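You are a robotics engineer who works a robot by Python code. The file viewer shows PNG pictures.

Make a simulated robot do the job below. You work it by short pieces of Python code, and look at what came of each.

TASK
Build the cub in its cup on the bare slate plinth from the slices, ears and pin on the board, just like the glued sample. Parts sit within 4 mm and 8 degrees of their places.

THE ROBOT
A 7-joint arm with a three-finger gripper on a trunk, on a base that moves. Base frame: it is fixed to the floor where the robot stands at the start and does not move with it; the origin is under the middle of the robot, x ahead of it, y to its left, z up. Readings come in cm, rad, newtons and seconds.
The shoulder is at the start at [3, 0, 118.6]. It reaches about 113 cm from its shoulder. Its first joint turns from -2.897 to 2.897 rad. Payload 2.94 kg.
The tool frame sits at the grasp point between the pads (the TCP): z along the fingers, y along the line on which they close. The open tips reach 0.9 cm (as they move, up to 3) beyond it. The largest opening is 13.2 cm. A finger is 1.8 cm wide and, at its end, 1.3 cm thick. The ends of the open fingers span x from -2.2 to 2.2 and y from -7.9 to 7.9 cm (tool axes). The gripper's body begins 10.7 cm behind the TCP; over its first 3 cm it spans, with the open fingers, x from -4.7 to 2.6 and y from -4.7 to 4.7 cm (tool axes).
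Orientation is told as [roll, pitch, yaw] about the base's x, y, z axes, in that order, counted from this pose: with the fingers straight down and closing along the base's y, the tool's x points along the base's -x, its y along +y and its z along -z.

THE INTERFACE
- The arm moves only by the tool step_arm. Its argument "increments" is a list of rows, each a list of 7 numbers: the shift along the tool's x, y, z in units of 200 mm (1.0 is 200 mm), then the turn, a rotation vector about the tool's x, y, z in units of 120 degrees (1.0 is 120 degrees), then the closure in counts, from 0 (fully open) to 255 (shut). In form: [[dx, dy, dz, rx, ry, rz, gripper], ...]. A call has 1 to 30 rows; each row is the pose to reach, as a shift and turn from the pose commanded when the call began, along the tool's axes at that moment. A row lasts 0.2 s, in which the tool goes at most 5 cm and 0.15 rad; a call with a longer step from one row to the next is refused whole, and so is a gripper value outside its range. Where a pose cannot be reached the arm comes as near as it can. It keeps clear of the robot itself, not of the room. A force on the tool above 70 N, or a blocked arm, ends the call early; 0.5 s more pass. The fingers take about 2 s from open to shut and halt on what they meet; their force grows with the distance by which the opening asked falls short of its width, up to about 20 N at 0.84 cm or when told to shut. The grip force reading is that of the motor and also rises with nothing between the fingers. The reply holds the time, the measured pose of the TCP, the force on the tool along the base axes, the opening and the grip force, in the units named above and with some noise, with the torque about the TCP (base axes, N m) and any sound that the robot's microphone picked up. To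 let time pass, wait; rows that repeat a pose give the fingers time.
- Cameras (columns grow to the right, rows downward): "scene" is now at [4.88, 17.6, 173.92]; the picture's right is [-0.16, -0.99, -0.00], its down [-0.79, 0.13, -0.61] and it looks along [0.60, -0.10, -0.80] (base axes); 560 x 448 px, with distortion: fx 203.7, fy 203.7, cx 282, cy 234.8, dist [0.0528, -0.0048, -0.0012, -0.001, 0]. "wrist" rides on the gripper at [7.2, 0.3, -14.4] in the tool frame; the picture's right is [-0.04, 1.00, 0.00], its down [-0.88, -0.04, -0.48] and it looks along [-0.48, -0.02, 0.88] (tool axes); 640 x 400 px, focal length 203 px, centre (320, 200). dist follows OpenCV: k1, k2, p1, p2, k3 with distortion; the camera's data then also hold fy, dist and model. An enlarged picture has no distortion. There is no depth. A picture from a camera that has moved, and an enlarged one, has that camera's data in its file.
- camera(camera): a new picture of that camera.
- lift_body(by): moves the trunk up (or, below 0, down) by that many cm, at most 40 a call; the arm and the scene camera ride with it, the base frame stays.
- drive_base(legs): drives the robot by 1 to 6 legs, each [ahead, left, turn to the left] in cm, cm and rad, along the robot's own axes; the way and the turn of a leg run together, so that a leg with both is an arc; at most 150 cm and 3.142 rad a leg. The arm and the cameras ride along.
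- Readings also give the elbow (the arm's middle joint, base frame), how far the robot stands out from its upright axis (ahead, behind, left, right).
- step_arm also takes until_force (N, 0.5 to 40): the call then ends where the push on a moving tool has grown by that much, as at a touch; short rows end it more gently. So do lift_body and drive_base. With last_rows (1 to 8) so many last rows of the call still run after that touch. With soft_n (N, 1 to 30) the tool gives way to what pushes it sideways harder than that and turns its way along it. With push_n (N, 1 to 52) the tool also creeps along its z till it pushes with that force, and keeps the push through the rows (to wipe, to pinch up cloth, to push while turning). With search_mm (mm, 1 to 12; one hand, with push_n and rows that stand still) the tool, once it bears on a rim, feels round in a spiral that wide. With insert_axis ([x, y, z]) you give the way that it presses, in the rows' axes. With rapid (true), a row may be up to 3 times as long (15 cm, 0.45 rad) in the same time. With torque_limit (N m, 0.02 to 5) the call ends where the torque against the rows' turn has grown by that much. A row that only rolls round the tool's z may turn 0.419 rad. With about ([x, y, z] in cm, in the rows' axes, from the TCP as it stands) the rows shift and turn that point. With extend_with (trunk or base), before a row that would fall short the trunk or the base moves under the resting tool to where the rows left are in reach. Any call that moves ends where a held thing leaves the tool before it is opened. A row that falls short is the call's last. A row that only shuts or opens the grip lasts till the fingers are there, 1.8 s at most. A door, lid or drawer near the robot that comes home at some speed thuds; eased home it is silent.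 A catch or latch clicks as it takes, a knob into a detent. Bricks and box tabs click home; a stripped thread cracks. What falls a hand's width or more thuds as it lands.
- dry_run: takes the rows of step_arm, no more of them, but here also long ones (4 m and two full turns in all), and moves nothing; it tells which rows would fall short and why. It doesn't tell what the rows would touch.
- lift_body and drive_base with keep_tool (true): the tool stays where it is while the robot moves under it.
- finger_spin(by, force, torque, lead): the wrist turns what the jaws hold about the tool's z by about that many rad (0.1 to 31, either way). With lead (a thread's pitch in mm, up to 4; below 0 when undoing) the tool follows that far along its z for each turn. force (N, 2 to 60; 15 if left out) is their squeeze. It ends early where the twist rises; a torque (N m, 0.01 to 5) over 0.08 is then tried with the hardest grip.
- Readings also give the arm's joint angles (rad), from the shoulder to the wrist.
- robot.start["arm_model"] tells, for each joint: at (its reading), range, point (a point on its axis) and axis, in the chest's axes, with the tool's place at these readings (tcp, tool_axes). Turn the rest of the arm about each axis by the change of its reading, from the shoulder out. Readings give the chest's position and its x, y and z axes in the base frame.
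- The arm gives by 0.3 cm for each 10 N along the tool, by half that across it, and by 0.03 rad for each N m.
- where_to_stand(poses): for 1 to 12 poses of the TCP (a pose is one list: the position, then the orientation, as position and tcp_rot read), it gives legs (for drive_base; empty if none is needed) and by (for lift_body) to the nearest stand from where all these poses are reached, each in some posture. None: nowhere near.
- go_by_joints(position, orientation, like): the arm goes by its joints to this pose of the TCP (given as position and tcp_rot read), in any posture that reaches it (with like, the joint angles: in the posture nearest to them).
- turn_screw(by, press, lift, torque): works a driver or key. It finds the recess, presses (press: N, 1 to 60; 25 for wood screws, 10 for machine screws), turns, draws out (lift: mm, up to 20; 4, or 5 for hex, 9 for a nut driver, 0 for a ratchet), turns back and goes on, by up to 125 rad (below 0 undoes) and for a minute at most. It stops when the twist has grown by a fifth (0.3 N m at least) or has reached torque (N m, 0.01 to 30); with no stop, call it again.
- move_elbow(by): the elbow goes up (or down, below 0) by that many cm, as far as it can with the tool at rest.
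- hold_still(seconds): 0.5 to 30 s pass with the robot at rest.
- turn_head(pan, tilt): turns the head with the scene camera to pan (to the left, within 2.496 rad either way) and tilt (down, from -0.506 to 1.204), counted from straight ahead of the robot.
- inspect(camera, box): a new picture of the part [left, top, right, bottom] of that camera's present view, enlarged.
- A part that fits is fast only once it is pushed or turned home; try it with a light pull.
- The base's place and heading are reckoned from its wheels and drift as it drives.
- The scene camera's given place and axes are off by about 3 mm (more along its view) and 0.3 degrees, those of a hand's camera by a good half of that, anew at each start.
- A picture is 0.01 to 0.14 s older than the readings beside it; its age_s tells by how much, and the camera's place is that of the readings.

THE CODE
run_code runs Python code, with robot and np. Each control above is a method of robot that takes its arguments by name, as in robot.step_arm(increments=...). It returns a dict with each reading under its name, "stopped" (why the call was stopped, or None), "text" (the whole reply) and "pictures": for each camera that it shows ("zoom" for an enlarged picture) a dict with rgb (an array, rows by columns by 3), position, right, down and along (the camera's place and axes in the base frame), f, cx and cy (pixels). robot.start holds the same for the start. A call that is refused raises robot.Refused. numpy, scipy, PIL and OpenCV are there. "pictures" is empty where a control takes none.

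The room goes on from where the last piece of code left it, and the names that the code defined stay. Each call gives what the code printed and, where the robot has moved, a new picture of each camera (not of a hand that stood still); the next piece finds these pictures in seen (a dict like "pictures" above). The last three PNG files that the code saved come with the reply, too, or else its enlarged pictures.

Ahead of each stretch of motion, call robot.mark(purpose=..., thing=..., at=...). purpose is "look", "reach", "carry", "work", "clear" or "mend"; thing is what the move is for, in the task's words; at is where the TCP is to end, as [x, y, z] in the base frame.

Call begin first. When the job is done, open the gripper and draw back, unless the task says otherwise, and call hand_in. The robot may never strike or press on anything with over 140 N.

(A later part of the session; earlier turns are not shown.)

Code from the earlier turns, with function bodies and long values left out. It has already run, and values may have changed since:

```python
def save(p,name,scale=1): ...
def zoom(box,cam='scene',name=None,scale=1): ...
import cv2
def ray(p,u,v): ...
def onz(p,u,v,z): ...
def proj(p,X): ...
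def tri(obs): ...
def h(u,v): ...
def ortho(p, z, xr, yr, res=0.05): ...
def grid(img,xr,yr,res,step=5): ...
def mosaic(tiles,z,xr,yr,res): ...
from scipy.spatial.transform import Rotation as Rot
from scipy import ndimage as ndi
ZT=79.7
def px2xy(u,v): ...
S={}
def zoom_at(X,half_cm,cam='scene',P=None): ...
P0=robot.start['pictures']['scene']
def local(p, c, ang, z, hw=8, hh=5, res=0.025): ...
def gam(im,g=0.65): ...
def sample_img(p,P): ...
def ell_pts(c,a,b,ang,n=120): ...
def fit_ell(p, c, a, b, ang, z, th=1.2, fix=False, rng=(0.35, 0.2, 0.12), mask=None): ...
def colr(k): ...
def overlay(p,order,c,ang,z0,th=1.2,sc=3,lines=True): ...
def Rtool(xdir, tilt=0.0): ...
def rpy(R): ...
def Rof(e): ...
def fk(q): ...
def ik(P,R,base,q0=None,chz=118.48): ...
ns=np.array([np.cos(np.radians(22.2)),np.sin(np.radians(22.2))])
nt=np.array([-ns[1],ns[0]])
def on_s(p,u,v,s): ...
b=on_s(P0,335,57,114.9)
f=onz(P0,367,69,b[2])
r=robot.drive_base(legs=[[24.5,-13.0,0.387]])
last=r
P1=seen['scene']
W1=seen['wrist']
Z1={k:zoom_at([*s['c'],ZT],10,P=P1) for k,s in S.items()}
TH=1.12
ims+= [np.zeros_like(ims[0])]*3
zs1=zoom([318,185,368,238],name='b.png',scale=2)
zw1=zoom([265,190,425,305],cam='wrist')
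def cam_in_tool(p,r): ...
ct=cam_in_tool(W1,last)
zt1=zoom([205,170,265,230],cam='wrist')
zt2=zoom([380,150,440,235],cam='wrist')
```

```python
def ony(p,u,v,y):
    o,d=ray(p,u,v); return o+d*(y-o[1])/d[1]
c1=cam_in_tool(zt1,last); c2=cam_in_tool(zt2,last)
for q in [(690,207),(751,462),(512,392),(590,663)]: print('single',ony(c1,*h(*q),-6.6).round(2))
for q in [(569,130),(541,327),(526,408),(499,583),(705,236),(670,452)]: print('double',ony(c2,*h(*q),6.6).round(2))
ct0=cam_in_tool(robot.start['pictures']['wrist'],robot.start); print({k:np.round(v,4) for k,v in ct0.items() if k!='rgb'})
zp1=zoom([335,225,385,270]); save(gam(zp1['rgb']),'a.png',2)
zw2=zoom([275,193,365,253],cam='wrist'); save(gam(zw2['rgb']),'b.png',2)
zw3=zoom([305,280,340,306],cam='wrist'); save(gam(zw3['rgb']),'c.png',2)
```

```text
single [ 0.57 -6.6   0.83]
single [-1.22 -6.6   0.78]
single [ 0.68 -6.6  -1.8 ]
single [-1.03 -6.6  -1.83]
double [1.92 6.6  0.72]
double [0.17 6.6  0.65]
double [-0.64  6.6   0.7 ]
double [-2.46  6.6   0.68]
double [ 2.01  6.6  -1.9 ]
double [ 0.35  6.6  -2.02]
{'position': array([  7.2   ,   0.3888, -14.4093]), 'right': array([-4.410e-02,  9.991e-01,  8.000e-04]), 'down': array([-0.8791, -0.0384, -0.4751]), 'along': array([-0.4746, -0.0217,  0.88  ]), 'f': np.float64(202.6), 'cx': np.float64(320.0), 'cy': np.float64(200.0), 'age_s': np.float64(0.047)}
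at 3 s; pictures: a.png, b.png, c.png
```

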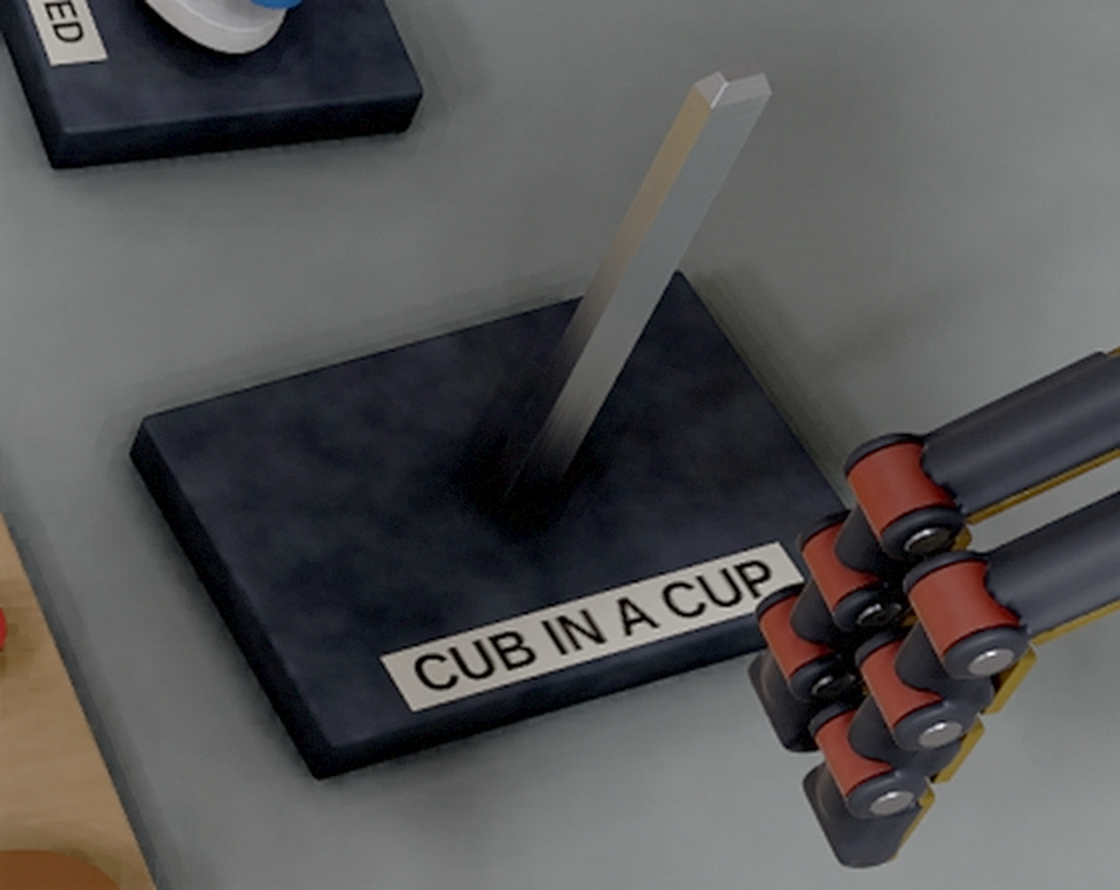

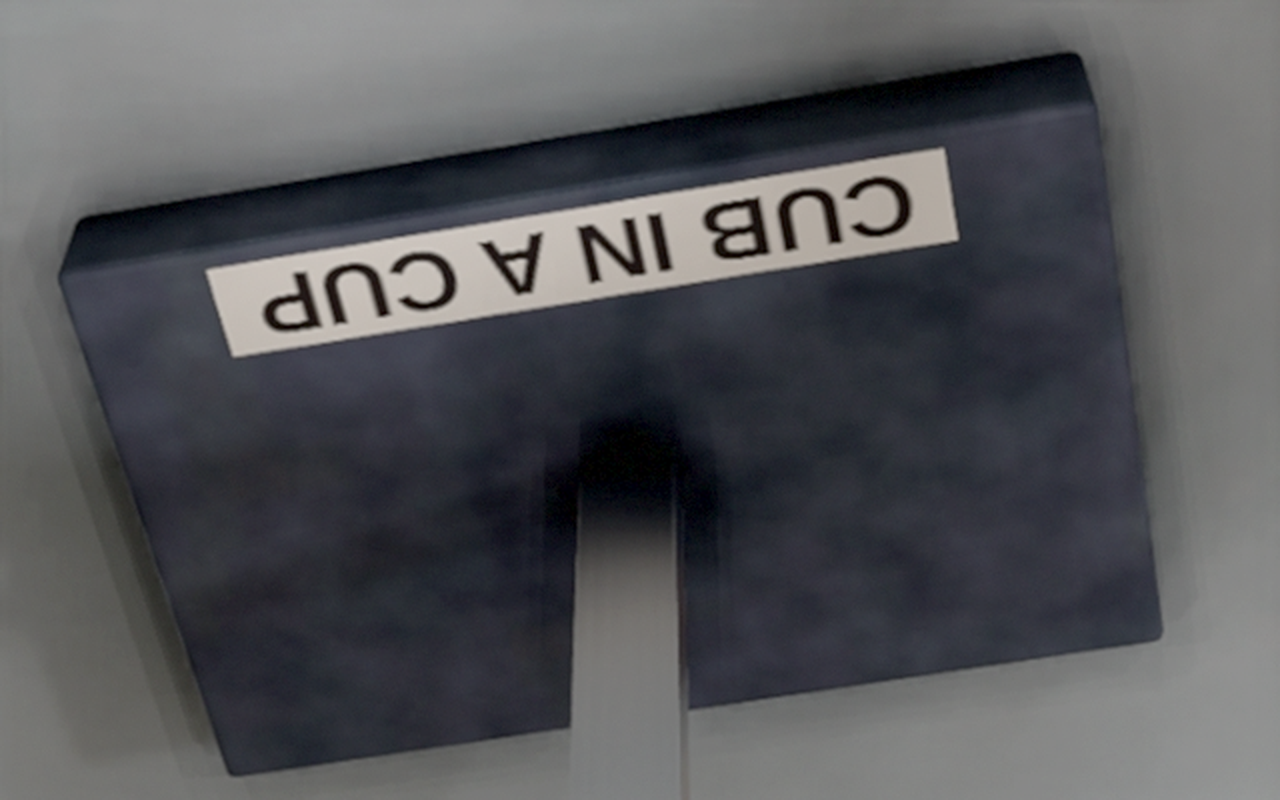

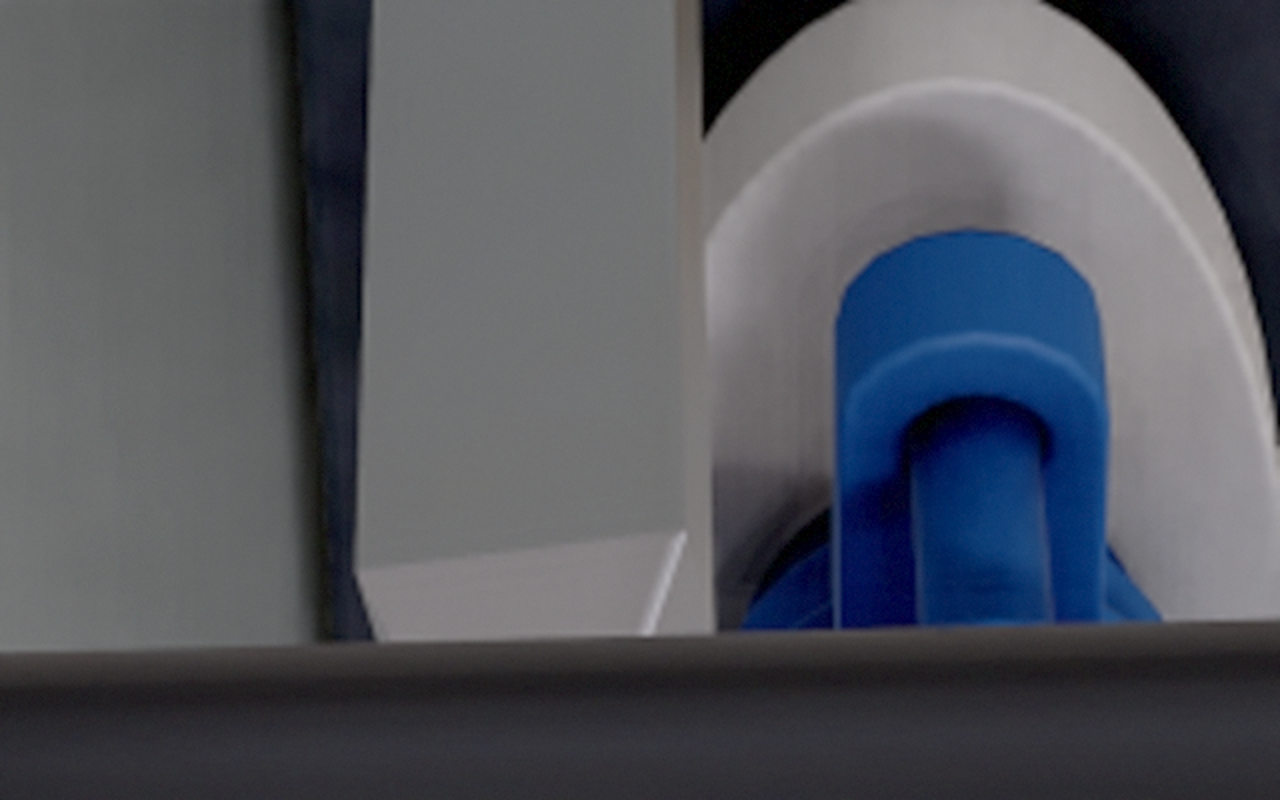

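```python
from scipy.spatial.transform import Slerp
from scipy.interpolate import PchipInterpolator
print('label',[tri([(zp1,*h(*a)),(zw2,*h(*b))])[0].round(2) for a,b in [((381,656),(959,240)),((414,711),(945,148)),((779,543),(232,358))]])
print('shoulder',tri([(zp1,*h(712,109)),(zw3,*h(683,532))]),tri([(zp1,*h(771,94)),(zw3,*h(358,570))]))
CMD={'P':np.array(last['position'],float),'R':Rof(last['tcp_rot']),'g':0}
LOG=[]
def rows_for(Ps,Rs,gs):
    return [[*(CMD['R'].T@(np.array(P)-CMD['P'])/20).tolist(),*(Rot.from_matrix(CMD['R'].T@R).as_rotvec()/np.radians(120)).tolist(),float(g)] for P,R,g in zip(Ps,Rs,gs)]
def run(Ps,Rs,gs,quiet=False,**kw):
    global last
    rows=rows_for(Ps,Rs,gs)
    r=robot.step_arm(increments=rows,**kw); last=r
    if r['stopped']:
        CMD.update(P=np.array(r['position'],float),R=Rof(r['tcp_rot']),g=gs[-1]); print('STOPPED:',r['stopped'])
    else: CMD.update(P=np.array(Ps[-1],float),R=Rs[-1],g=gs[-1])
    LOG.append((dict(CMD),{k:v for k,v in r.items() if k!='pictures'},{k:v for k,v in r['pictures'].get('wrist',{}).items() if k!='rgb'}))
    if not quiet:
        e=np.array(r['position'])-Ps[-1]; er=Rot.from_matrix(Rof(r['tcp_rot'])@Rs[-1].T).as_rotvec()
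        print('t',r['time'],'pos',r['position'],'err',e.round(2),er.round(3),'F',r['wrist_force'],'T',r['wrist_torque'],'w',r['gripper_width'],'gf',r['grip_force'],'q',np.round(r['joint angles'],2),'trunk',r['trunk travel left (down, up)'])
        extra=[l for l in r['text'].split('\n') if l.split(':')[0] not in ('time','position','tcp_rot','wrist_force','wrist_torque','gripper_width','grip_force','joint angles','elbow','trunk travel left (down, up)','robot x, y, heading','stands out','chest position','chest axes','head pan, tilt')]
        if extra: print('  ',extra)
    return r
def path(way,oris,g=None,v=4.2,w=0.135,gspan=(0,0.6),ospan=(0,1),smooth=2.0):
    """way: positions after the present one; oris: ((xdir0,tilt0),(xdir1,tilt1)); corners are rounded"""
    W=np.vstack([CMD['P'],way]); seg=np.linalg.norm(np.diff(W,axis=0),axis=1); L=np.r_[0,np.cumsum(seg)]
    n=600; s=np.linspace(0,L[-1],n); D=np.stack([np.interp(s,L,W[:,i]) for i in range(3)],1)
    if len(W)>2 and smooth>0:
        sg=smooth/(L[-1]/n); k=min(int(4*sg),n-1)
        E=np.vstack([2*D[0]-D[k:0:-1],D,2*D[-1]-D[-2:-k-2:-1]]); D=ndi.gaussian_filter1d(E,sg,axis=0,mode='nearest')[k:k+n]; D[-1]=W[-1]
    u=np.linspace(0,1,n); a=np.clip((u-ospan[0])/(ospan[1]-ospan[0]),0,1); a=ndi.gaussian_filter1d(np.r_[2*a[0]-a[80:0:-1],a,2*a[-1]-a[-2:-82:-1]],20)[80:-80]; a[0]=0;a[-1]=1
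    (x0,t0),(x1,t1)=oris
    R_s=Rtool(x0,t0); dR=Rot.from_matrix(CMD['R']@R_s.T).as_rotvec()
    tot=np.hypot(x1-x0,t1-t0)+np.linalg.norm(dR)
    cost=np.maximum(np.linalg.norm(np.diff(D,axis=0),axis=1)/v,np.abs(np.diff(a))*tot/w); C=np.r_[0,np.cumsum(cost)]
    T=C[-1]; ramp=min(2.0,T); N=int(np.ceil(T+ramp))
    tt=np.linspace(0,N,2001); vel=np.minimum(1,np.minimum(tt,N-tt)/ramp); pos=np.r_[0,np.cumsum((vel[1:]+vel[:-1])/2)]; pos=pos/pos[-1]*T
    ci=np.interp(np.arange(1,N+1),tt,pos); ui=np.interp(ci,C,u); ui[-1]=1
    Ps=np.stack([np.interp(ui,u,D[:,i]) for i in range(3)],1); ai=np.interp(ui,u,a)
    Rs=[Rot.from_rotvec(dR*(1-b)).as_matrix()@Rtool(x0+(x1-x0)*b,t0+(t1-t0)*b) for b in ai]
    g=CMD['g'] if g is None else g
    gi=np.clip((np.arange(1,N+1)/N-gspan[0])/(gspan[1]-gspan[0]),0,1); gs=np.round(CMD['g']+(g-CMD['g'])*gi)
    return list(Ps),Rs,list(gs)
ORI=[0.363-np.pi,0.0]
def go(way,xdir=None,tilt=None,g=None,dry=False,kw={},**k):
    xdir=ORI[0] if xdir is None else xdir; tilt=ORI[1] if tilt is None else tilt
    Ps,Rs,gs=path(np.atleast_2d(way),(tuple(ORI),(xdir,tilt)),g,**k)
    if dry:
        print(len(Ps),'rows'); print(robot.dry_run(increments=rows_for(Ps,Rs,gs))['text']); return Ps,Rs,gs
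    assert len(Ps)<=30,len(Ps)
    r=run(Ps,Rs,gs,**kw); ORI[:]=[xdir,tilt]; return r
TILT=np.radians(16); ZB=ZT-TH
def tcp_for(c,xdir,tilt,zt=3.0,eps=0.12,zb=None,off=0.0):
    zb=ZB if zb is None else zb
    R=Rtool(xdir,tilt); zc=zt-(0.8-2.2*np.sin(tilt))/np.cos(tilt)
    P=np.array([c[0],c[1],0.])-R@np.array([off,0,zc]); P[2]=zb+eps-(R@np.array([-2.2,0,zt]))[2]
    return P
xd=S['foot']['ang']-np.pi
G=tcp_for(S['foot']['c'],xd,TILT); print(G)
robot.mark(purpose='reach',thing='small white slice (saucer foot)',at=G.round(1).tolist())
r=go([G+[0,-6,12],G+[0,0,5]],xd,TILT,g=128,smooth=3)
```

```text
label [array([ 86.85, -13.87,  81.01]), array([ 85.33, -14.71,  81.04]), array([ 92.01, -24.1 ,  81.82])]
shoulder (array([ 91.97430455, -16.94256467,  98.43899154]), [0.14947753578276332, 0.149477535782782]) (array([ 92.66452649, -18.3049015 ,  98.4852108 ]), [0.16810822174430154, 0.16810822174431814])
[75.40947229  8.64441806 82.19018727]
t 6.2 pos [75.17, 8.34, 87.46] err [-0.24 -0.3   0.27] [ 0.004 -0.005  0.   ] F [-0.3, -0.6, 1.1] T [0.01, 0.02, 0.0] w 6.57 gf 0.1 q [ 0.02  0.39  0.65  1.57 -0.04  0.8  -0.09] trunk [-25.0, 29.0]
   ["joints allow a turn about the tool's z of: [2.967, -2.793]"]
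at 6 s; pictures: scene, wrist
```

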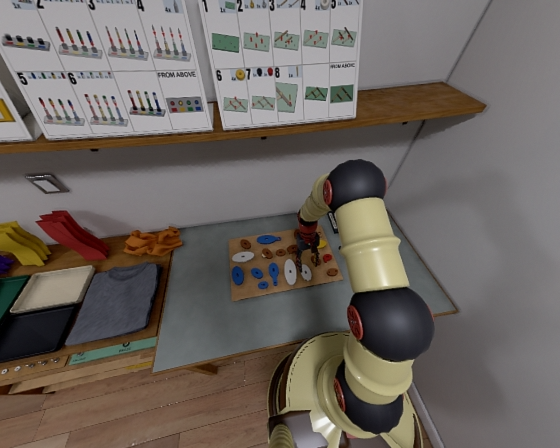

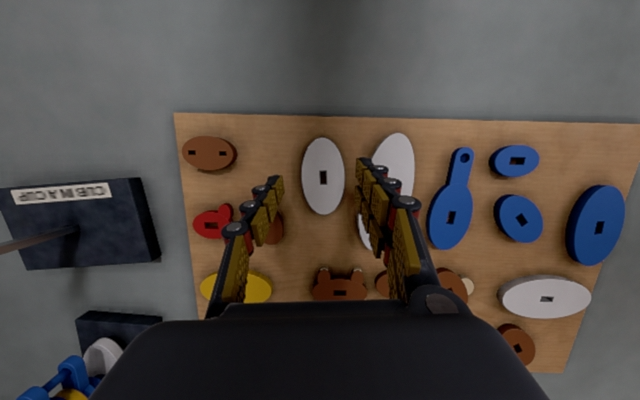

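```python
W2=seen['wrist']; R2=last
Zw2={}
for k in ('foot','top','blue_s','blue_m','blue_lh','blue_l','rim','legs'):
    s=S[k]; Zw2[k]=zoom_at([*s['c'],ZT],s['a']+1.2,'wrist',W2)
    for z in (79.7,):
        best=None
        for dx in (-0.3,0,0.3):
          for dy in (-0.3,0,0.3):
            x,e,n=fit_ell(Zw2[k],s['c']+[dx,dy],s['a'],s['b'],s['ang'],z+(0.3 if k=='top' else 0),th=TH if k!='top' else 1.42,rng=(0.3,0.15,0.1))
            if best is None or e-n*1e-4<best[1]-best[2]*1e-4: best=(x,e,n)
        x,e,n=best
        print(k,z,x[:4].round(3),round(np.degrees(x[4]-s['ang']),1),round(e,3),n,(x[:2]-s['c']).round(2),round(x[2]/s['a'],4),round(x[3]/s['b'],4))
print({k:np.round(v,4) for k,v in cam_in_tool(W2,last).items() if k!='rgb'})
zt=zoom([255,135,395,225],cam='wrist'); save(gam(zt['rgb']),'a.png',2)
zpo=zoom([0,170,170,275],cam='wrist'); save(gam(zpo['rgb']),'b.png',2)
zsa=zoom([0,320,130,400],cam='wrist'); save(gam(zsa['rgb']),'c.png',2)
```

```text
foot 79.7 [74.813  8.484  4.476  2.495] -0.3 0.0 120 [0.09 0.19] 0.9954 0.9975
top 79.7 [77.714 -4.589  2.868  1.884] 0.6 0.001 120 [0.06 0.39] 0.9812 0.9858
blue_s 79.7 [63.945 27.734  2.414  1.762] 0.2 0.007 120 [ 0.22 -0.11] 0.9617 1.0023
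blue_m 79.7 [69.465 32.461  3.437  2.153] -1.4 0.008 120 [ 0.14 -0.16] 0.9823 0.9817
blue_lh 79.7 [72.762 24.606  4.223  2.422] 0.1 0.007 120 [ 0.11 -0.03] 0.9837 0.9627
blue_l 79.7 [66.393 41.526  5.126  2.695] 0.2 0.007 120 [ 0.19 -0.28] 0.9871 0.9577
rim 79.7 [77.132 42.236  5.738  2.962] 0.5 0.01 120 [ 0.04 -0.24] 0.9825 0.9931
legs 79.7 [88.394 17.145  3.623  1.893] 3.5 0.024 120 [0.41 0.28] 0.975 0.9203
{'position': array([  7.1221,   0.3537, -14.4651]), 'right': array([-0.0445,  0.9991,  0.001 ]), 'down': array([-0.8784, -0.0387, -0.4765]), 'along': array([-0.476 , -0.0221,  0.8792]), 'f': np.float64(202.6), 'cx': np.float64(320.0), 'cy': np.float64(200.0), 'age_s': np.float64(0.049)}
at 6 s; pictures: a.png, b.png, c.png
```

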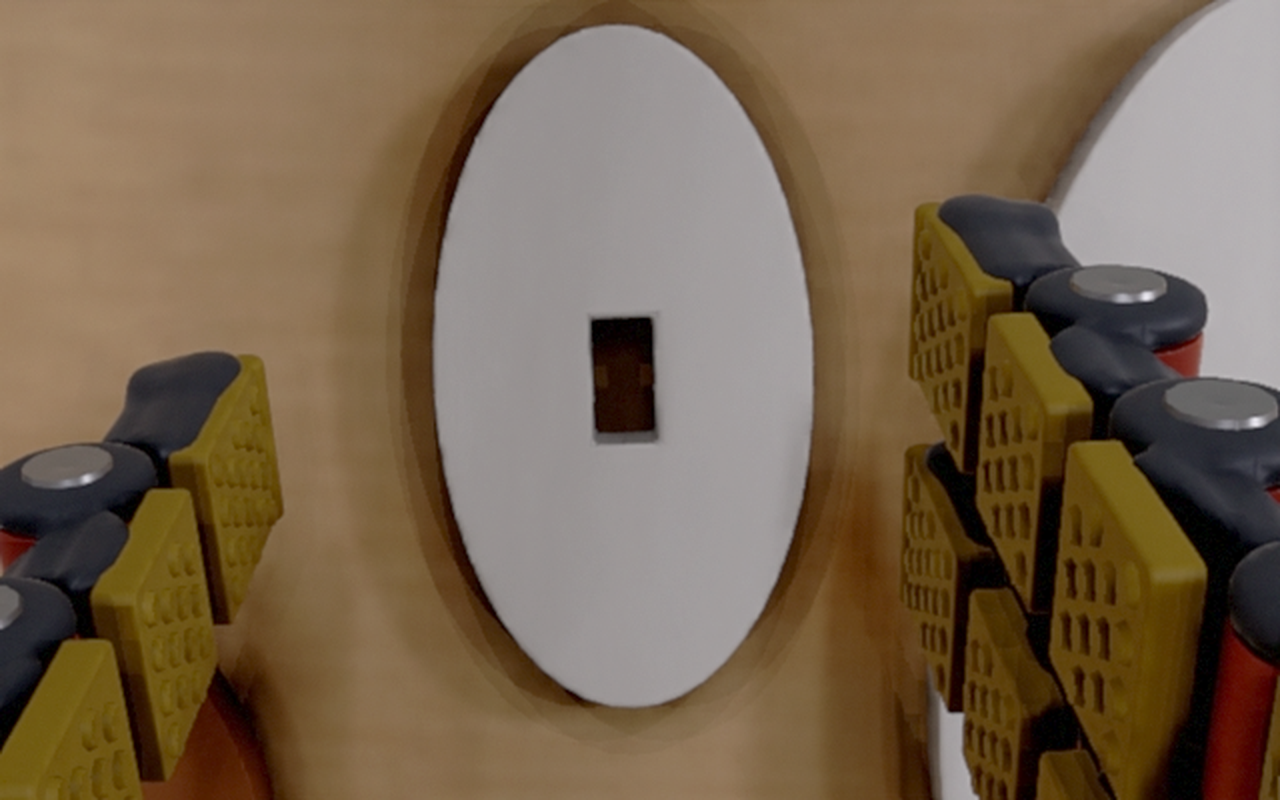

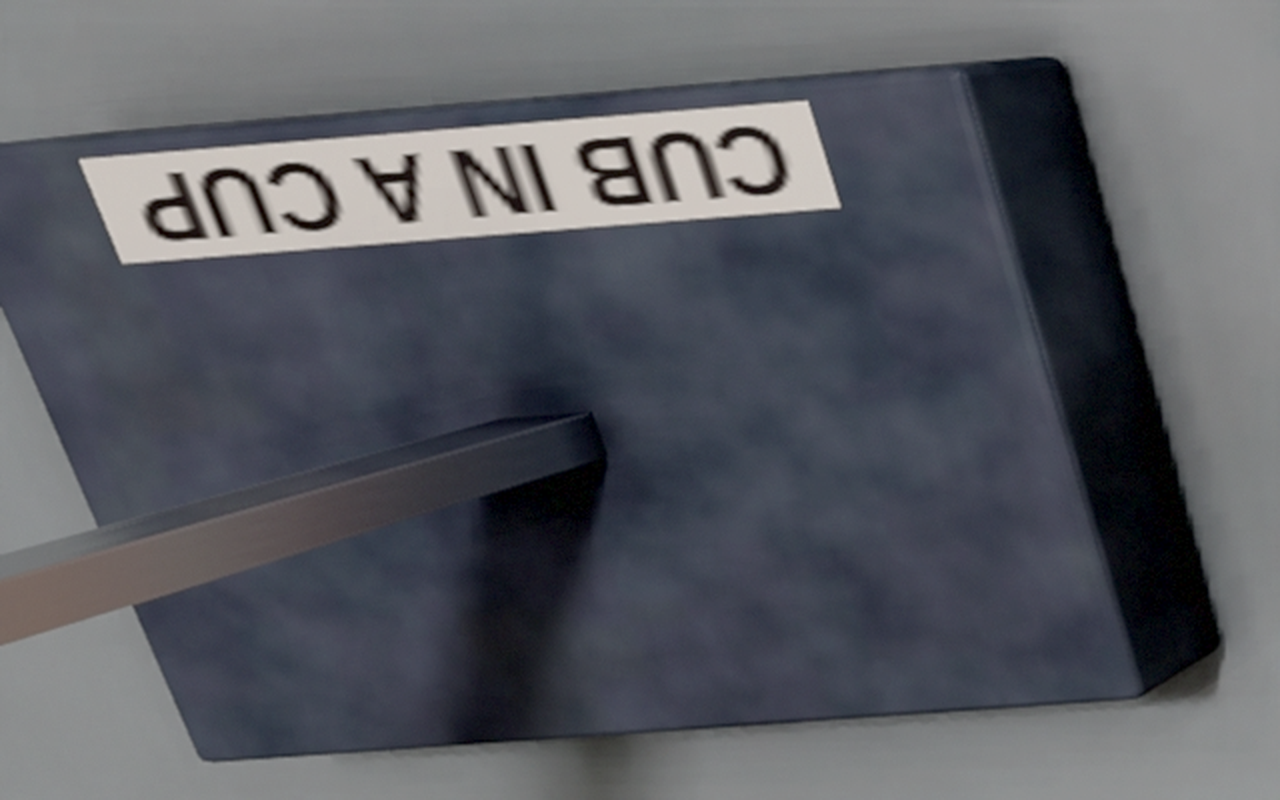

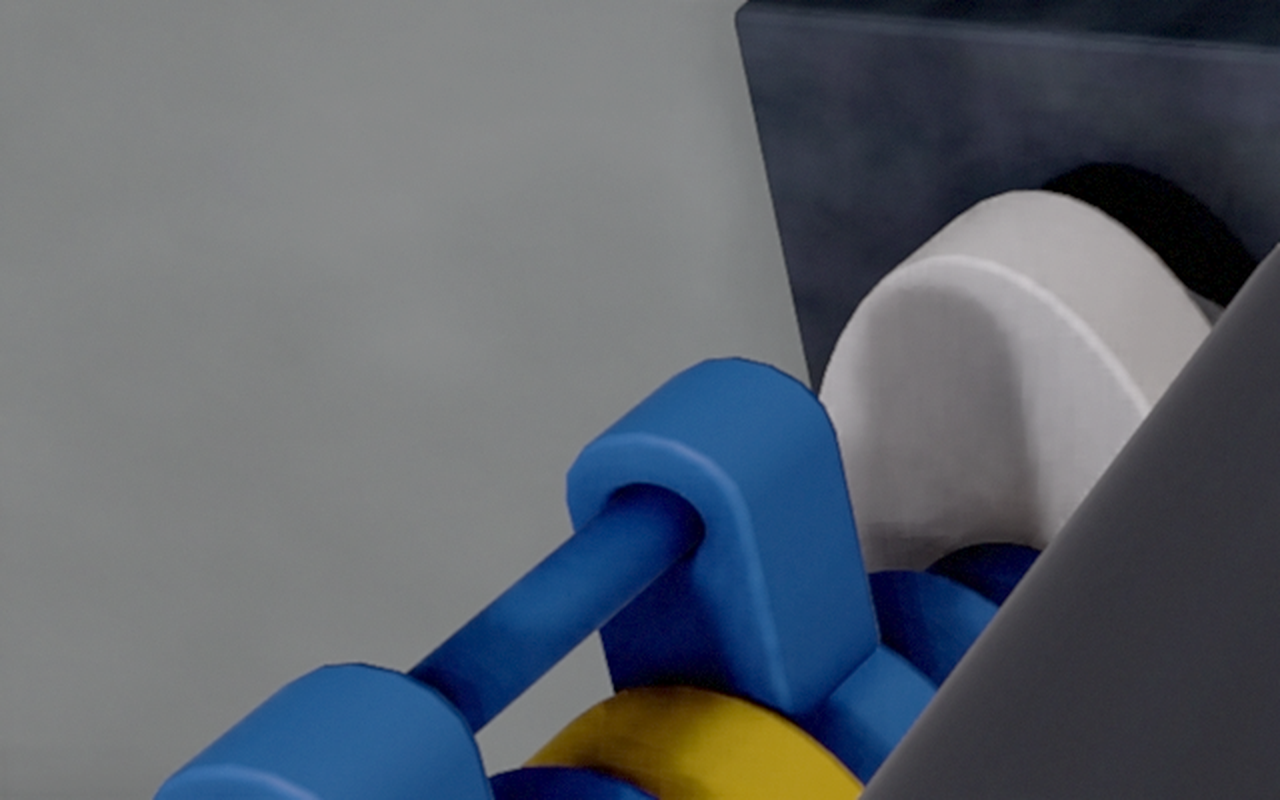

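```python
L=[]
for a,b in [((959,240),(841,208)),((945,148),(808,100)),((206,268),(78,159)),((232,358),(122,265))]:
    X,e=tri([(zw2,*h(*a)),(zpo,*h(*b))]); print(X.round(2),np.round(e,3)); L.append(X)
L=np.array(L); print(np.degrees(np.arctan2(*(L[2]-L[1])[1::-1])),np.degrees(np.arctan2(*(L[3]-L[0])[1::-1])),np.linalg.norm(L[2]-L[1]))
zl=L[:,2].mean()
for q in [(592,412),(606,460),(505,419)]: print('post base',onz(zpo,*h(*q),zl).round(2))
for q in [(960,68),(1140,695),(203,760)]: print('plinth',onz(zpo,*h(*q),zl).round(2))
c=cam_in_tool(zt,last); w=6.57/2
for q in [(261,358),(283,515),(203,453),(228,620)]: print('single',ony(c,*h(*q),-w).round(2))
for q in [(915,207),(910,375),(905,449),(902,600),(981,284),(950,708)]: print('double',ony(c,*h(*q),w).round(2))
for q in [(589,314),(659,311),(661,442),(594,444)]: print('slot',onz(zt,*h(*q),79.4).round(3))
# slots of the top slice in both views
print(tri([(zt2,*h(504,323)),(W2,191.5,152)]))
```

```text
[ 87.44 -13.51  79.96] [0.05 0.05]
[ 85.93 -14.35  79.96] [0.053 0.053]
[ 91.78 -24.86  79.93] [0.052 0.052]
[ 93.32 -24.03  79.93] [0.065 0.065]
-60.87225475451702 -60.75704132564822 12.030759257570656
post base [ 92.56 -16.57  79.94]
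post base [ 93.31 -16.21  79.94]
post base [ 93.29 -17.87  79.94]
plinth [ 84.37 -12.27  79.94]
plinth [93.78 -7.07 79.94]
plinth [101.96 -21.72  79.94]
single [ 0.67 -3.28  2.31]
single [-1.06 -3.29  2.3 ]
single [ 0.92 -3.28 -0.49]
single [-0.68 -3.28 -0.57]
double [1.67 3.28 3.13]
double [-0.08  3.28  3.02]
double [-0.98  3.28  3.14]
double [-2.72  3.28  2.94]
double [ 2.06  3.28 -0.28]
double [-2.24  3.28 -0.02]
slot [74.24   7.731 79.4  ]
slot [73.821  8.553 79.4  ]
slot [75.387  9.311 79.4  ]
slot [75.785  8.507 79.4  ]
(array([78.32855248, -6.1356025 , 80.17335222]), [0.04425079460863619, 0.04425079460860656])
at 6 s; pictures: none, as the robot has not moved
```

```python
CT=[ct0,ct,cam_in_tool(W2,last)]
def Rcam(p): return Rot.from_matrix(np.stack([p['right'],p['down'],p['along']],1)).as_matrix()
def mount():
    L=[cam_in_tool(w,r) for _,r,w in LOG if w]+[ct0,ct]
    return np.mean([c['position'] for c in L],0), Rot.from_matrix([Rcam(c) for c in L]).mean().as_matrix()
MP,MR=mount(); print(MP,MR)
DM=np.array([0.33,0.07,0.15]); DR=np.zeros(3)
def tool_from(p):
    R=Rcam(p)@MR.T; return np.array(p['position'])-R@MP,R
def fix(p):
    P,R=tool_from(p); d=dict(p); Rc=R@Rot.from_rotvec(DR).as_matrix()@MR
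    d['position']=P+R@(MP+DM); d['right'],d['down'],d['along']=Rc.T; return d
def wpic(): return robot.camera(camera='wrist')['pictures']['wrist']
def sync(p=None):
    P,R=tool_from(p or wpic()); d=P-CMD['P']; er=Rot.from_matrix(R@CMD['R'].T).as_rotvec(); CMD.update(P=P,R=R); return d.round(3),er.round(4)
print(sync())
ZT=79.36; TH=1.1; ZB=ZT-TH
s=S['foot']; x,e,n=fit_ell(fix(Zw2['foot']),s['c']+[-.2,0],s['a'],s['b'],s['ang'],ZT,th=TH,rng=(0.3,0.15,0.1)); print(x,e,n)
s.update(c=x[:2],ang=x[4]); xd=s['ang']-np.pi
G=tcp_for(s['c'],xd,TILT,zt=2.8,eps=0.0); print(G)
r=go([G+[0,0,0.5]],xd,TILT,g=134,v=2.5)
print(sync())
n=9
r=run([CMD['P']+[0,0,-0.1*(i+1)] for i in range(n)],[CMD['R']]*n,[CMD['g']]*n,until_force=2.5)
print(tool_from(wpic())[0])
```

```text
[  7.20011228   0.3769142  -14.44385785] [[-4.25880480e-02 -8.78905695e-01 -4.75090556e-01]
 [ 9.99092512e-01 -3.77696700e-02 -1.96876609e-02]
 [-6.40416239e-04 -4.75497876e-01  8.79716636e-01]]
(array([-0.125, -0.315,  0.273]), array([ 0.0023, -0.007 , -0.0012]))
[74.49082807  8.39825728  4.5297323   2.52502886  0.46422923] 0.0003260842217476639 120
[75.13129419  8.71895612 81.55793493]
t 7.5 pos [74.92, 8.88, 82.15] err [-0.21  0.16  0.09] [0.002 0.003 0.006] F [-1.9, -0.6, 7.7] T [0.26, 0.05, 0.02] w 6.3 gf 0.8 q [ 0.01  0.49  0.68  1.51 -0.04  0.74 -0.08] trunk [-25.0, 29.0]
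   ["joints allow a turn about the tool's z of: [2.967, -2.793]"]
(array([-0.125,  0.229,  0.039]), array([-0.0006,  0.0047,  0.0064]))
STOPPED: stopped in row 4: the force on the tool changed by as much as was asked; the commanded pose now lies on the row's line, as far along as the tool got
t 8.8 pos [75.12, 9.0, 82.14] err [0.11 0.05 0.94] [0.009 0.    0.002] F [0.1, 1.2, 1.4] T [0.06, -0.01, -0.01] w 6.3 gf 0.6 q [ 0.02  0.49  0.68  1.51 -0.04  0.74 -0.1 ] trunk [-25.0, 29.0]
   ["joints allow a turn about the tool's z of: [2.967, -2.793]", "stopped in row 4: the force on the tool changed by as much as was asked; the commanded pose now lies on the row's line, as far along as the tool got"]
[74.98007491  8.9303786  81.99941536]
at 9 s; pictures: scene, wrist
```

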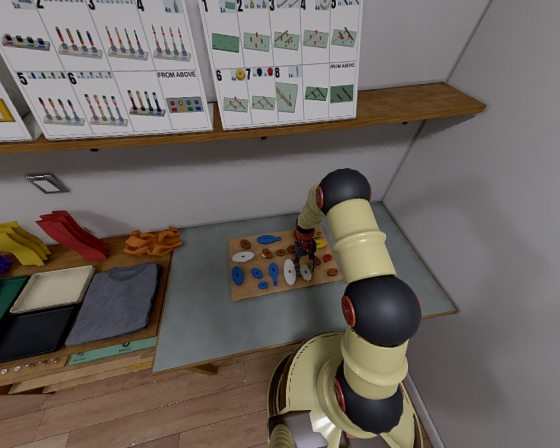

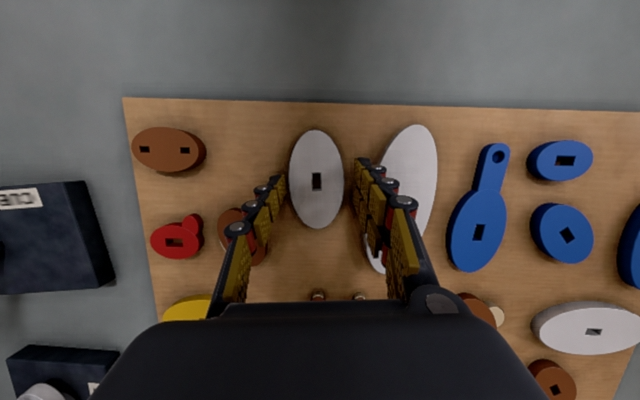

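```python
zt=zoom([262,135,412,235],cam='wrist'); save(gam(zt['rgb']),'a.png',2)
zs=zoom([282,245,327,290]); save(gam(zs['rgb']),'b.png',2)
print(last['text'])
for k in ('foot','blue_s','blue_m','top'):
    s=S[k]; z=fix(zoom_at([*s['c'],ZT],s['a']+1.2,'wrist'))
    x,e,n=fit_ell(z,s['c']+(0 if k=='foot' else np.array([-.2,0])),s['a'],s['b'],s['ang'],ZT+(0.3 if k=='top' else 0),th=TH if k!='top' else 1.42,rng=(0.4,0.2,0.1)); print(k,x.round(3),e,n,s['a'],s['b'])
```

```text
time: 8.8
position: [75.12, 9.0, 82.14]
tcp_rot: [0.01, 0.28, 0.475]
wrist_force: [0.1, 1.2, 1.4]
wrist_torque: [0.06, -0.01, -0.01]
gripper_width: 6.3
grip_force: 0.6
joint angles: [0.016, 0.49, 0.675, 1.508, -0.035, 0.742, -0.096]
elbow: [60.46, 4.23, 143.5]
joints allow a turn about the tool's z of: [2.967, -2.793]
trunk travel left (down, up): [-25.0, 29.0]
robot x, y, heading: [27.18, -7.77, 0.361]
stands out: [63.7, 27.6, 27.5, 27.0]
chest position: [27.47, -7.73, 118.46]
chest axes: [[0.9345, 0.3559, -0.005], [-0.3559, 0.9345, -0.0009], [0.0043, 0.0026, 1.0]]
head pan, tilt: [-0.161, 0.916]
stopped in row 4: the force on the tool changed by as much as was asked; the commanded pose now lies on the row's line, as far along as the tool got
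foot [74.187  8.333  4.516  2.514  0.464] 0.0005065859159095771 120 4.49629629207217 2.500914173747524
blue_s [63.237 27.757  2.473  1.803 -1.121] 0.015413015147995496 120 2.5100075675909084 1.7576509852850566
blue_m [68.775 32.534  3.474  2.184  1.13 ] 0.007257221798666745 120 3.498381271383307 2.1935497896531433
top [77.124 -4.855  2.895  1.905 -1.171] 0.0011113871692450044 120 2.922499360376435 1.9115407742587827
at 9 s; pictures: a.png, b.png
```

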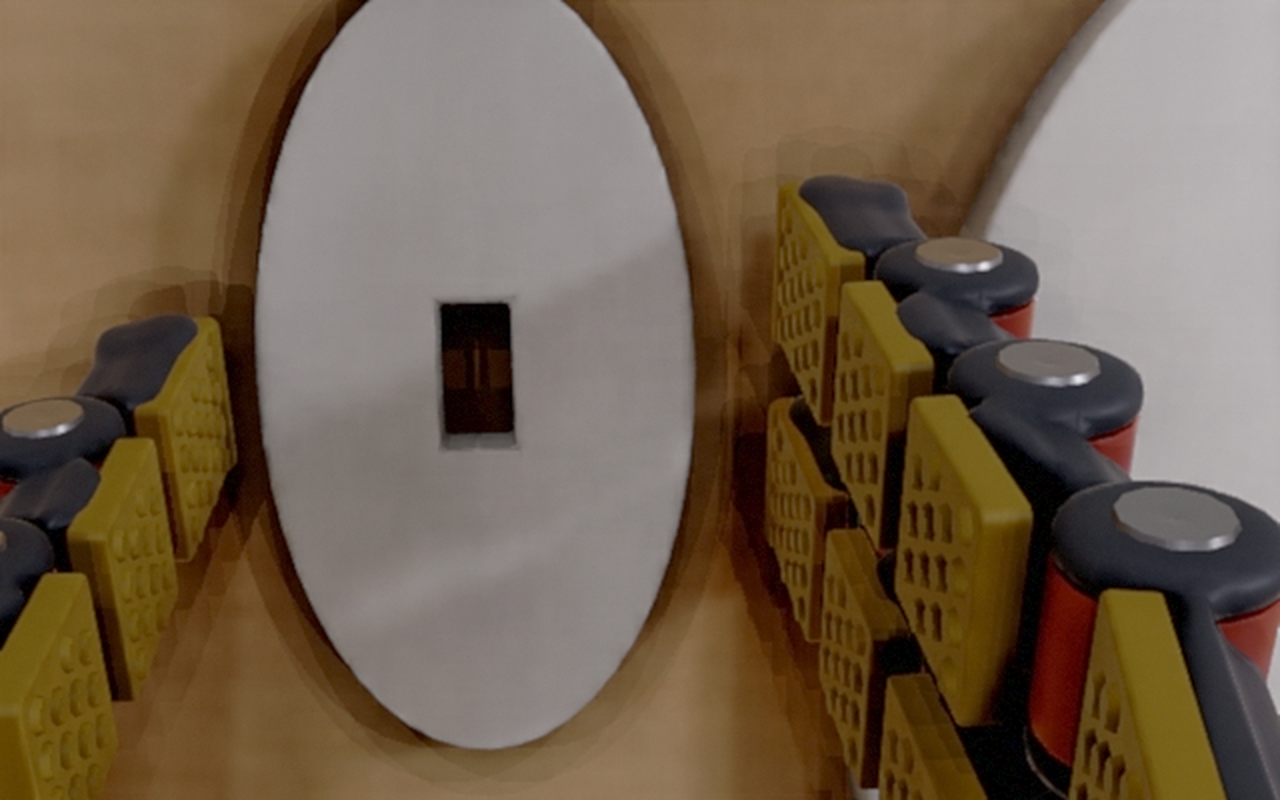

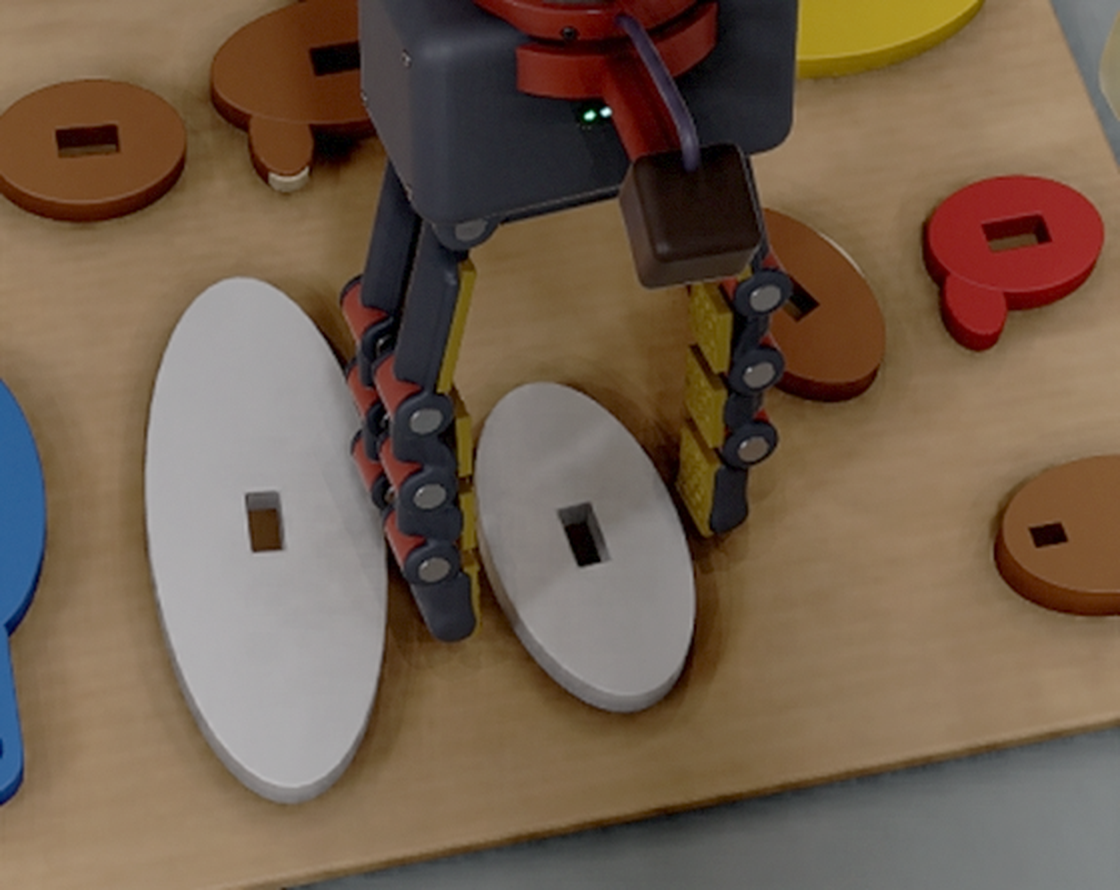

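```python
print(W2['position'],Zw2['foot']['position'],W2['along'],Zw2['foot']['along'],LOG[0][2]['position'])
for i in range(4):
    r=robot.hold_still(seconds=0.5); p=wpic(); P,R=tool_from(p)
    z=zoom([300,168,332,194],'wrist'); g=z['rgb'].astype(float).mean(2); m=g<0.5*np.median(g); cy,cx=ndi.center_of_mass(m)
    print(r['time'],r['position'],r['tcp_rot'],r['wrist_force'],P.round(3),rpy(R).round(4),round(cx,1),round(cy,1),z['f'],r['chest position'])
last=r
zr=zoom([520,290,640,365],'wrist'); save(gam(zr['rgb']),'a.png',2)
zq=zoom([125,115,215,180],'wrist'); save(gam(zq['rgb']),'b.png',2)
```

```text
Traceback (most recent call last):
  File "code23", line 2, in <module>
    print(W2['position'],Zw2['foot']['position'],W2['along'],Zw2['foot']['along'],LOG[0][2]['position'])
                                                                                  ~~~~~~~~~^^^^^^^^^^^^
KeyError: 'position'
at 9 s; pictures: none, as the robot has not moved
```

```python
print(W2['position'],Zw2['foot']['position'],W2['along'],Zw2['foot']['along'])
CT.append(cam_in_tool(zt,last))
for i in range(3):
    r=robot.hold_still(seconds=0.5); p=wpic(); P,R=tool_from(p); CT.append(cam_in_tool(p,r))
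    z=zoom([300,168,332,194],'wrist'); g=z['rgb'].astype(float).mean(2); m=g<0.5*np.median(g); cy,cx=ndi.center_of_mass(m)
    print(r['time'],r['position'],r['tcp_rot'],r['wrist_force'],P.round(3),rpy(R).round(4),round(cx,1),round(cy,1),z['f'],r['chest position'])
last=r
for c in CT: print(np.round(c['position'],3),Rot.from_matrix(Rcam(c)@MR.T).as_rotvec().round(4))
zr=zoom([520,290,640,365],'wrist'); save(gam(zr['rgb']),'a.png',2)
zq=zoom([125,115,215,180],'wrist'); save(gam(zq['rgb']),'b.png',2)
```

```text
[ 72.38   7.3  103.31] [ 72.38   7.3  103.31] [ 0.2068  0.0815 -0.975 ] [ 0.2068  0.0815 -0.975 ]
9.3 [75.08, 9.01, 82.17] [0.002, 0.283, 0.464] [-0.6, 0.3, 1.6] [75.03   9.041 82.148] [0.0012 0.2835 0.4632] 326.6 207.2 3116.3 [27.44, -7.72, 118.47]
9.8 [75.09, 9.0, 82.16] [0.004, 0.283, 0.464] [-0.8, 0.4, 3.3] [75.039  9.041 82.147] [0.002  0.2839 0.4636] 327.3 207.0 3116.3 [27.44, -7.73, 118.47]
10.3 [75.09, 9.0, 82.16] [0.004, 0.283, 0.464] [-0.4, 0.2, 3.5] [75.037  9.042 82.147] [0.0022 0.284  0.4637] 327.4 206.9 3116.3 [27.44, -7.73, 118.47]
[  7.2     0.389 -14.409] [0.0014 0.0005 0.0015]
[  7.2     0.365 -14.478] [-0.0014 -0.0005 -0.0015]
[  7.122   0.354 -14.465] [ 0.0017 -0.001   0.0019]
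[  7.279   0.383 -14.282] [0.0003 0.0023 0.0002]
[  7.216   0.441 -14.418] [0.0006 0.0005 0.0008]
[  7.21    0.466 -14.429] [0.0018 0.0009 0.0004]
[  7.21    0.466 -14.429] [0.0017 0.001  0.0003]
at 10 s; pictures: scene, wrist, a.png, b.png
```

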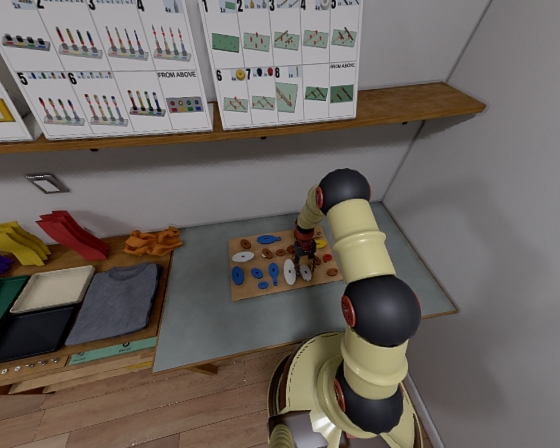

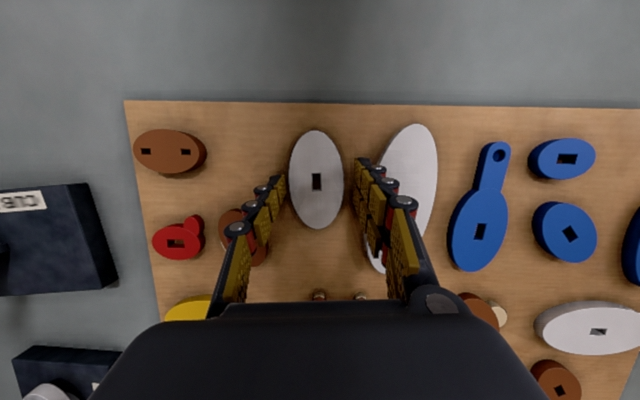

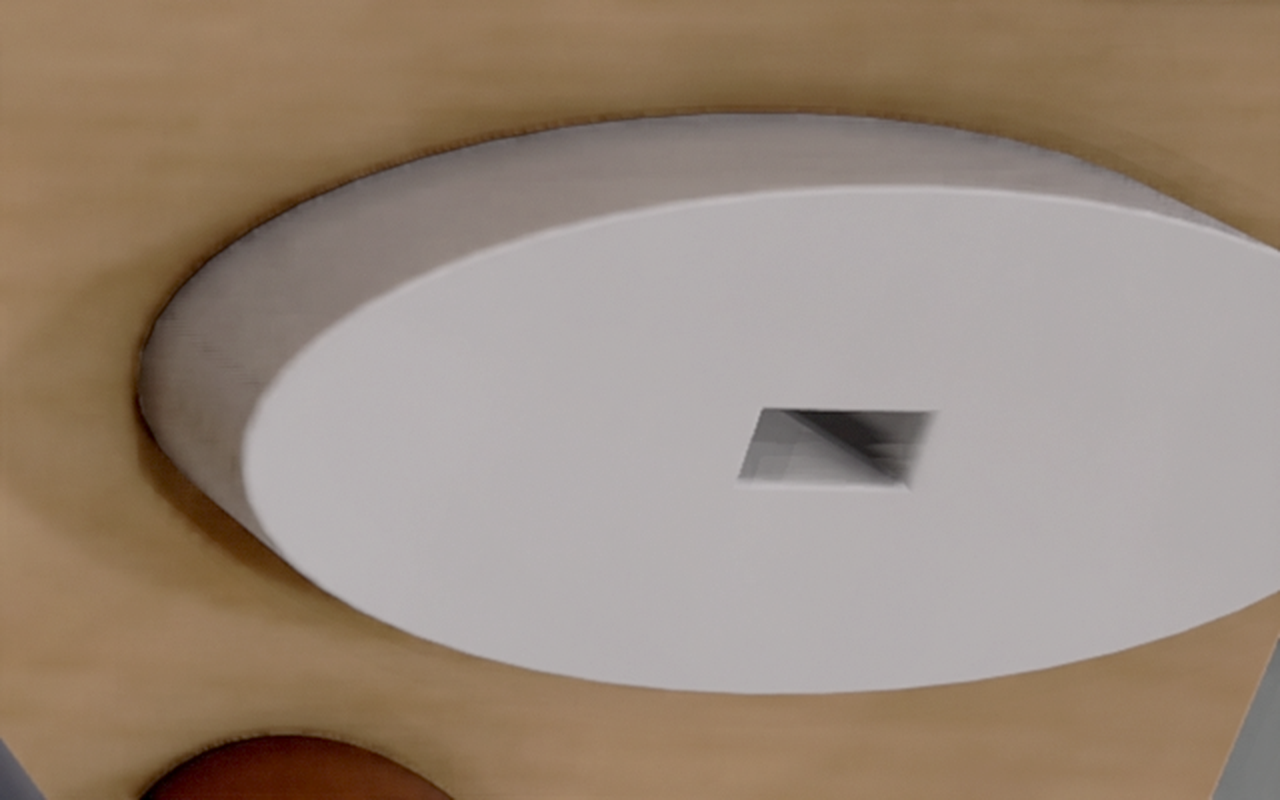

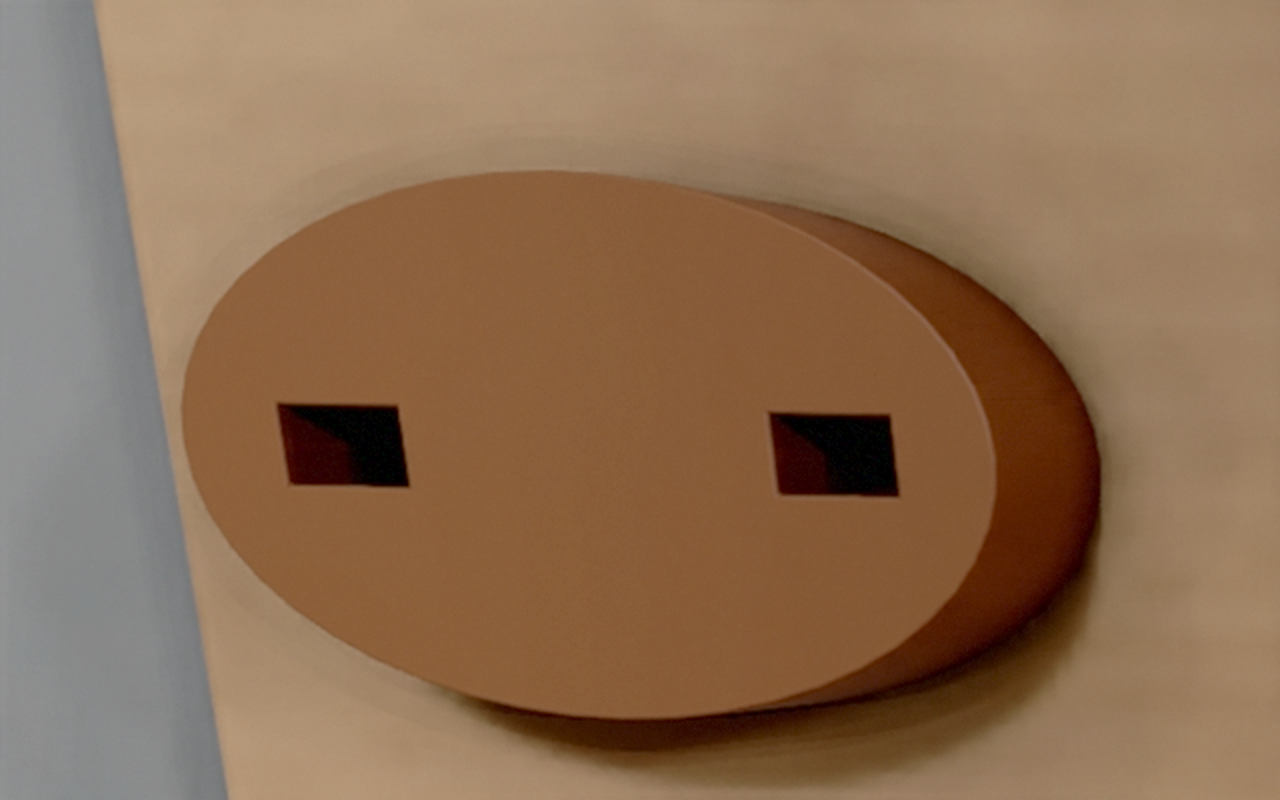

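```python
MP=np.array([7.2,0.40,-14.43]); MR=Rot.from_matrix([Rcam(c) for c in CT]).mean().as_matrix()
fr=fix(zr); fq=fix(zq)
for z in (79.4,79.7,80.0):
    a=onz(fr,*h(243,465),z); o,d=ray(fr,*h(138,385)); t=np.dot(a[:2]-o[:2],d[:2])/np.dot(d[:2],d[:2]); print('rim',z,a.round(2),(o+d*t).round(2))
    a=onz(fq,*h(995,470),z+.3); o,d=ray(fq,*h(1101,478)); t=np.dot(a[:2]-o[:2],d[:2])/np.dot(d[:2],d[:2]); print('top',z+.3,a.round(2),(o+d*t).round(2))
    print([np.linalg.norm(onz(fq,*h(*p),z+.3)-onz(fq,*h(*q),z+.3)).round(3) for p,q in [((278,404),(398,406)),((278,404),(289,485)),((278,404),(768,411)),((182,420),(995,470))]])
for k in ('foot','blue_m','rim','blue_lh'):
    s=S[k]; z=fix(zoom_at([*s['c'],ZT],s['a']+1.2,'wrist'))
    x,e,n=fit_ell(z,s['c']+(0 if k=='foot' else np.array([-.2,0])),s['a'],s['b'],s['ang'],ZT,th=TH,rng=(0.4,0.2,0.1)); print(k,x.round(3),round(e,3),n,s['c'].round(2),round(s['a'],3),round(s['b'],3))
zt=zoom([268,165,300,205],cam='wrist'); save(gam(zt['rgb']),'a.png',2)
zt2=zoom([335,150,375,215],cam='wrist'); save(gam(zt2['rgb'],0.5),'b.png',2)
zs=zoom([296,262,320,284]); save(gam(zs['rgb']),'c.png',2)
```

```text
rim 79.4 [79.24 37.42 79.4 ] [79.28 37.41 78.38]
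top 79.7 [76.16 -2.07 79.7 ] [76.2  -2.06 78.33]
[np.float64(0.864), np.float64(0.567), np.float64(3.525), np.float64(5.831)]
rim 79.7 [79.13 36.95 79.7 ] [79.16 36.94 78.7 ]
top 80.0 [76.09 -1.91 80.  ] [76.13 -1.9  78.65]
[np.float64(0.85), np.float64(0.557), np.float64(3.467), np.float64(5.736)]
rim 80.0 [79.01 36.47 80.  ] [79.04 36.46 79.02]
top 80.3 [76.03 -1.74 80.3 ] [76.06 -1.73 78.97]
[np.float64(0.835), np.float64(0.548), np.float64(3.409), np.float64(5.64)]
foot [74.294  8.441  4.546  2.529  0.465] 0.0 120 [74.49  8.4 ] 4.496 2.501
blue_m [68.86  32.799  3.502  2.218  1.129] 0.011 120 [69.32 32.62] 3.498 2.194
rim [76.616 42.766  5.886  3.01  -1.159] 0.01 120 [77.09 42.47] 5.84 2.983
blue_lh [72.227 24.818  4.304  2.478 -2.8  ] 0.007 120 [72.65 24.63] 4.293 2.516
at 10 s; pictures: a.png, b.png, c.png
```

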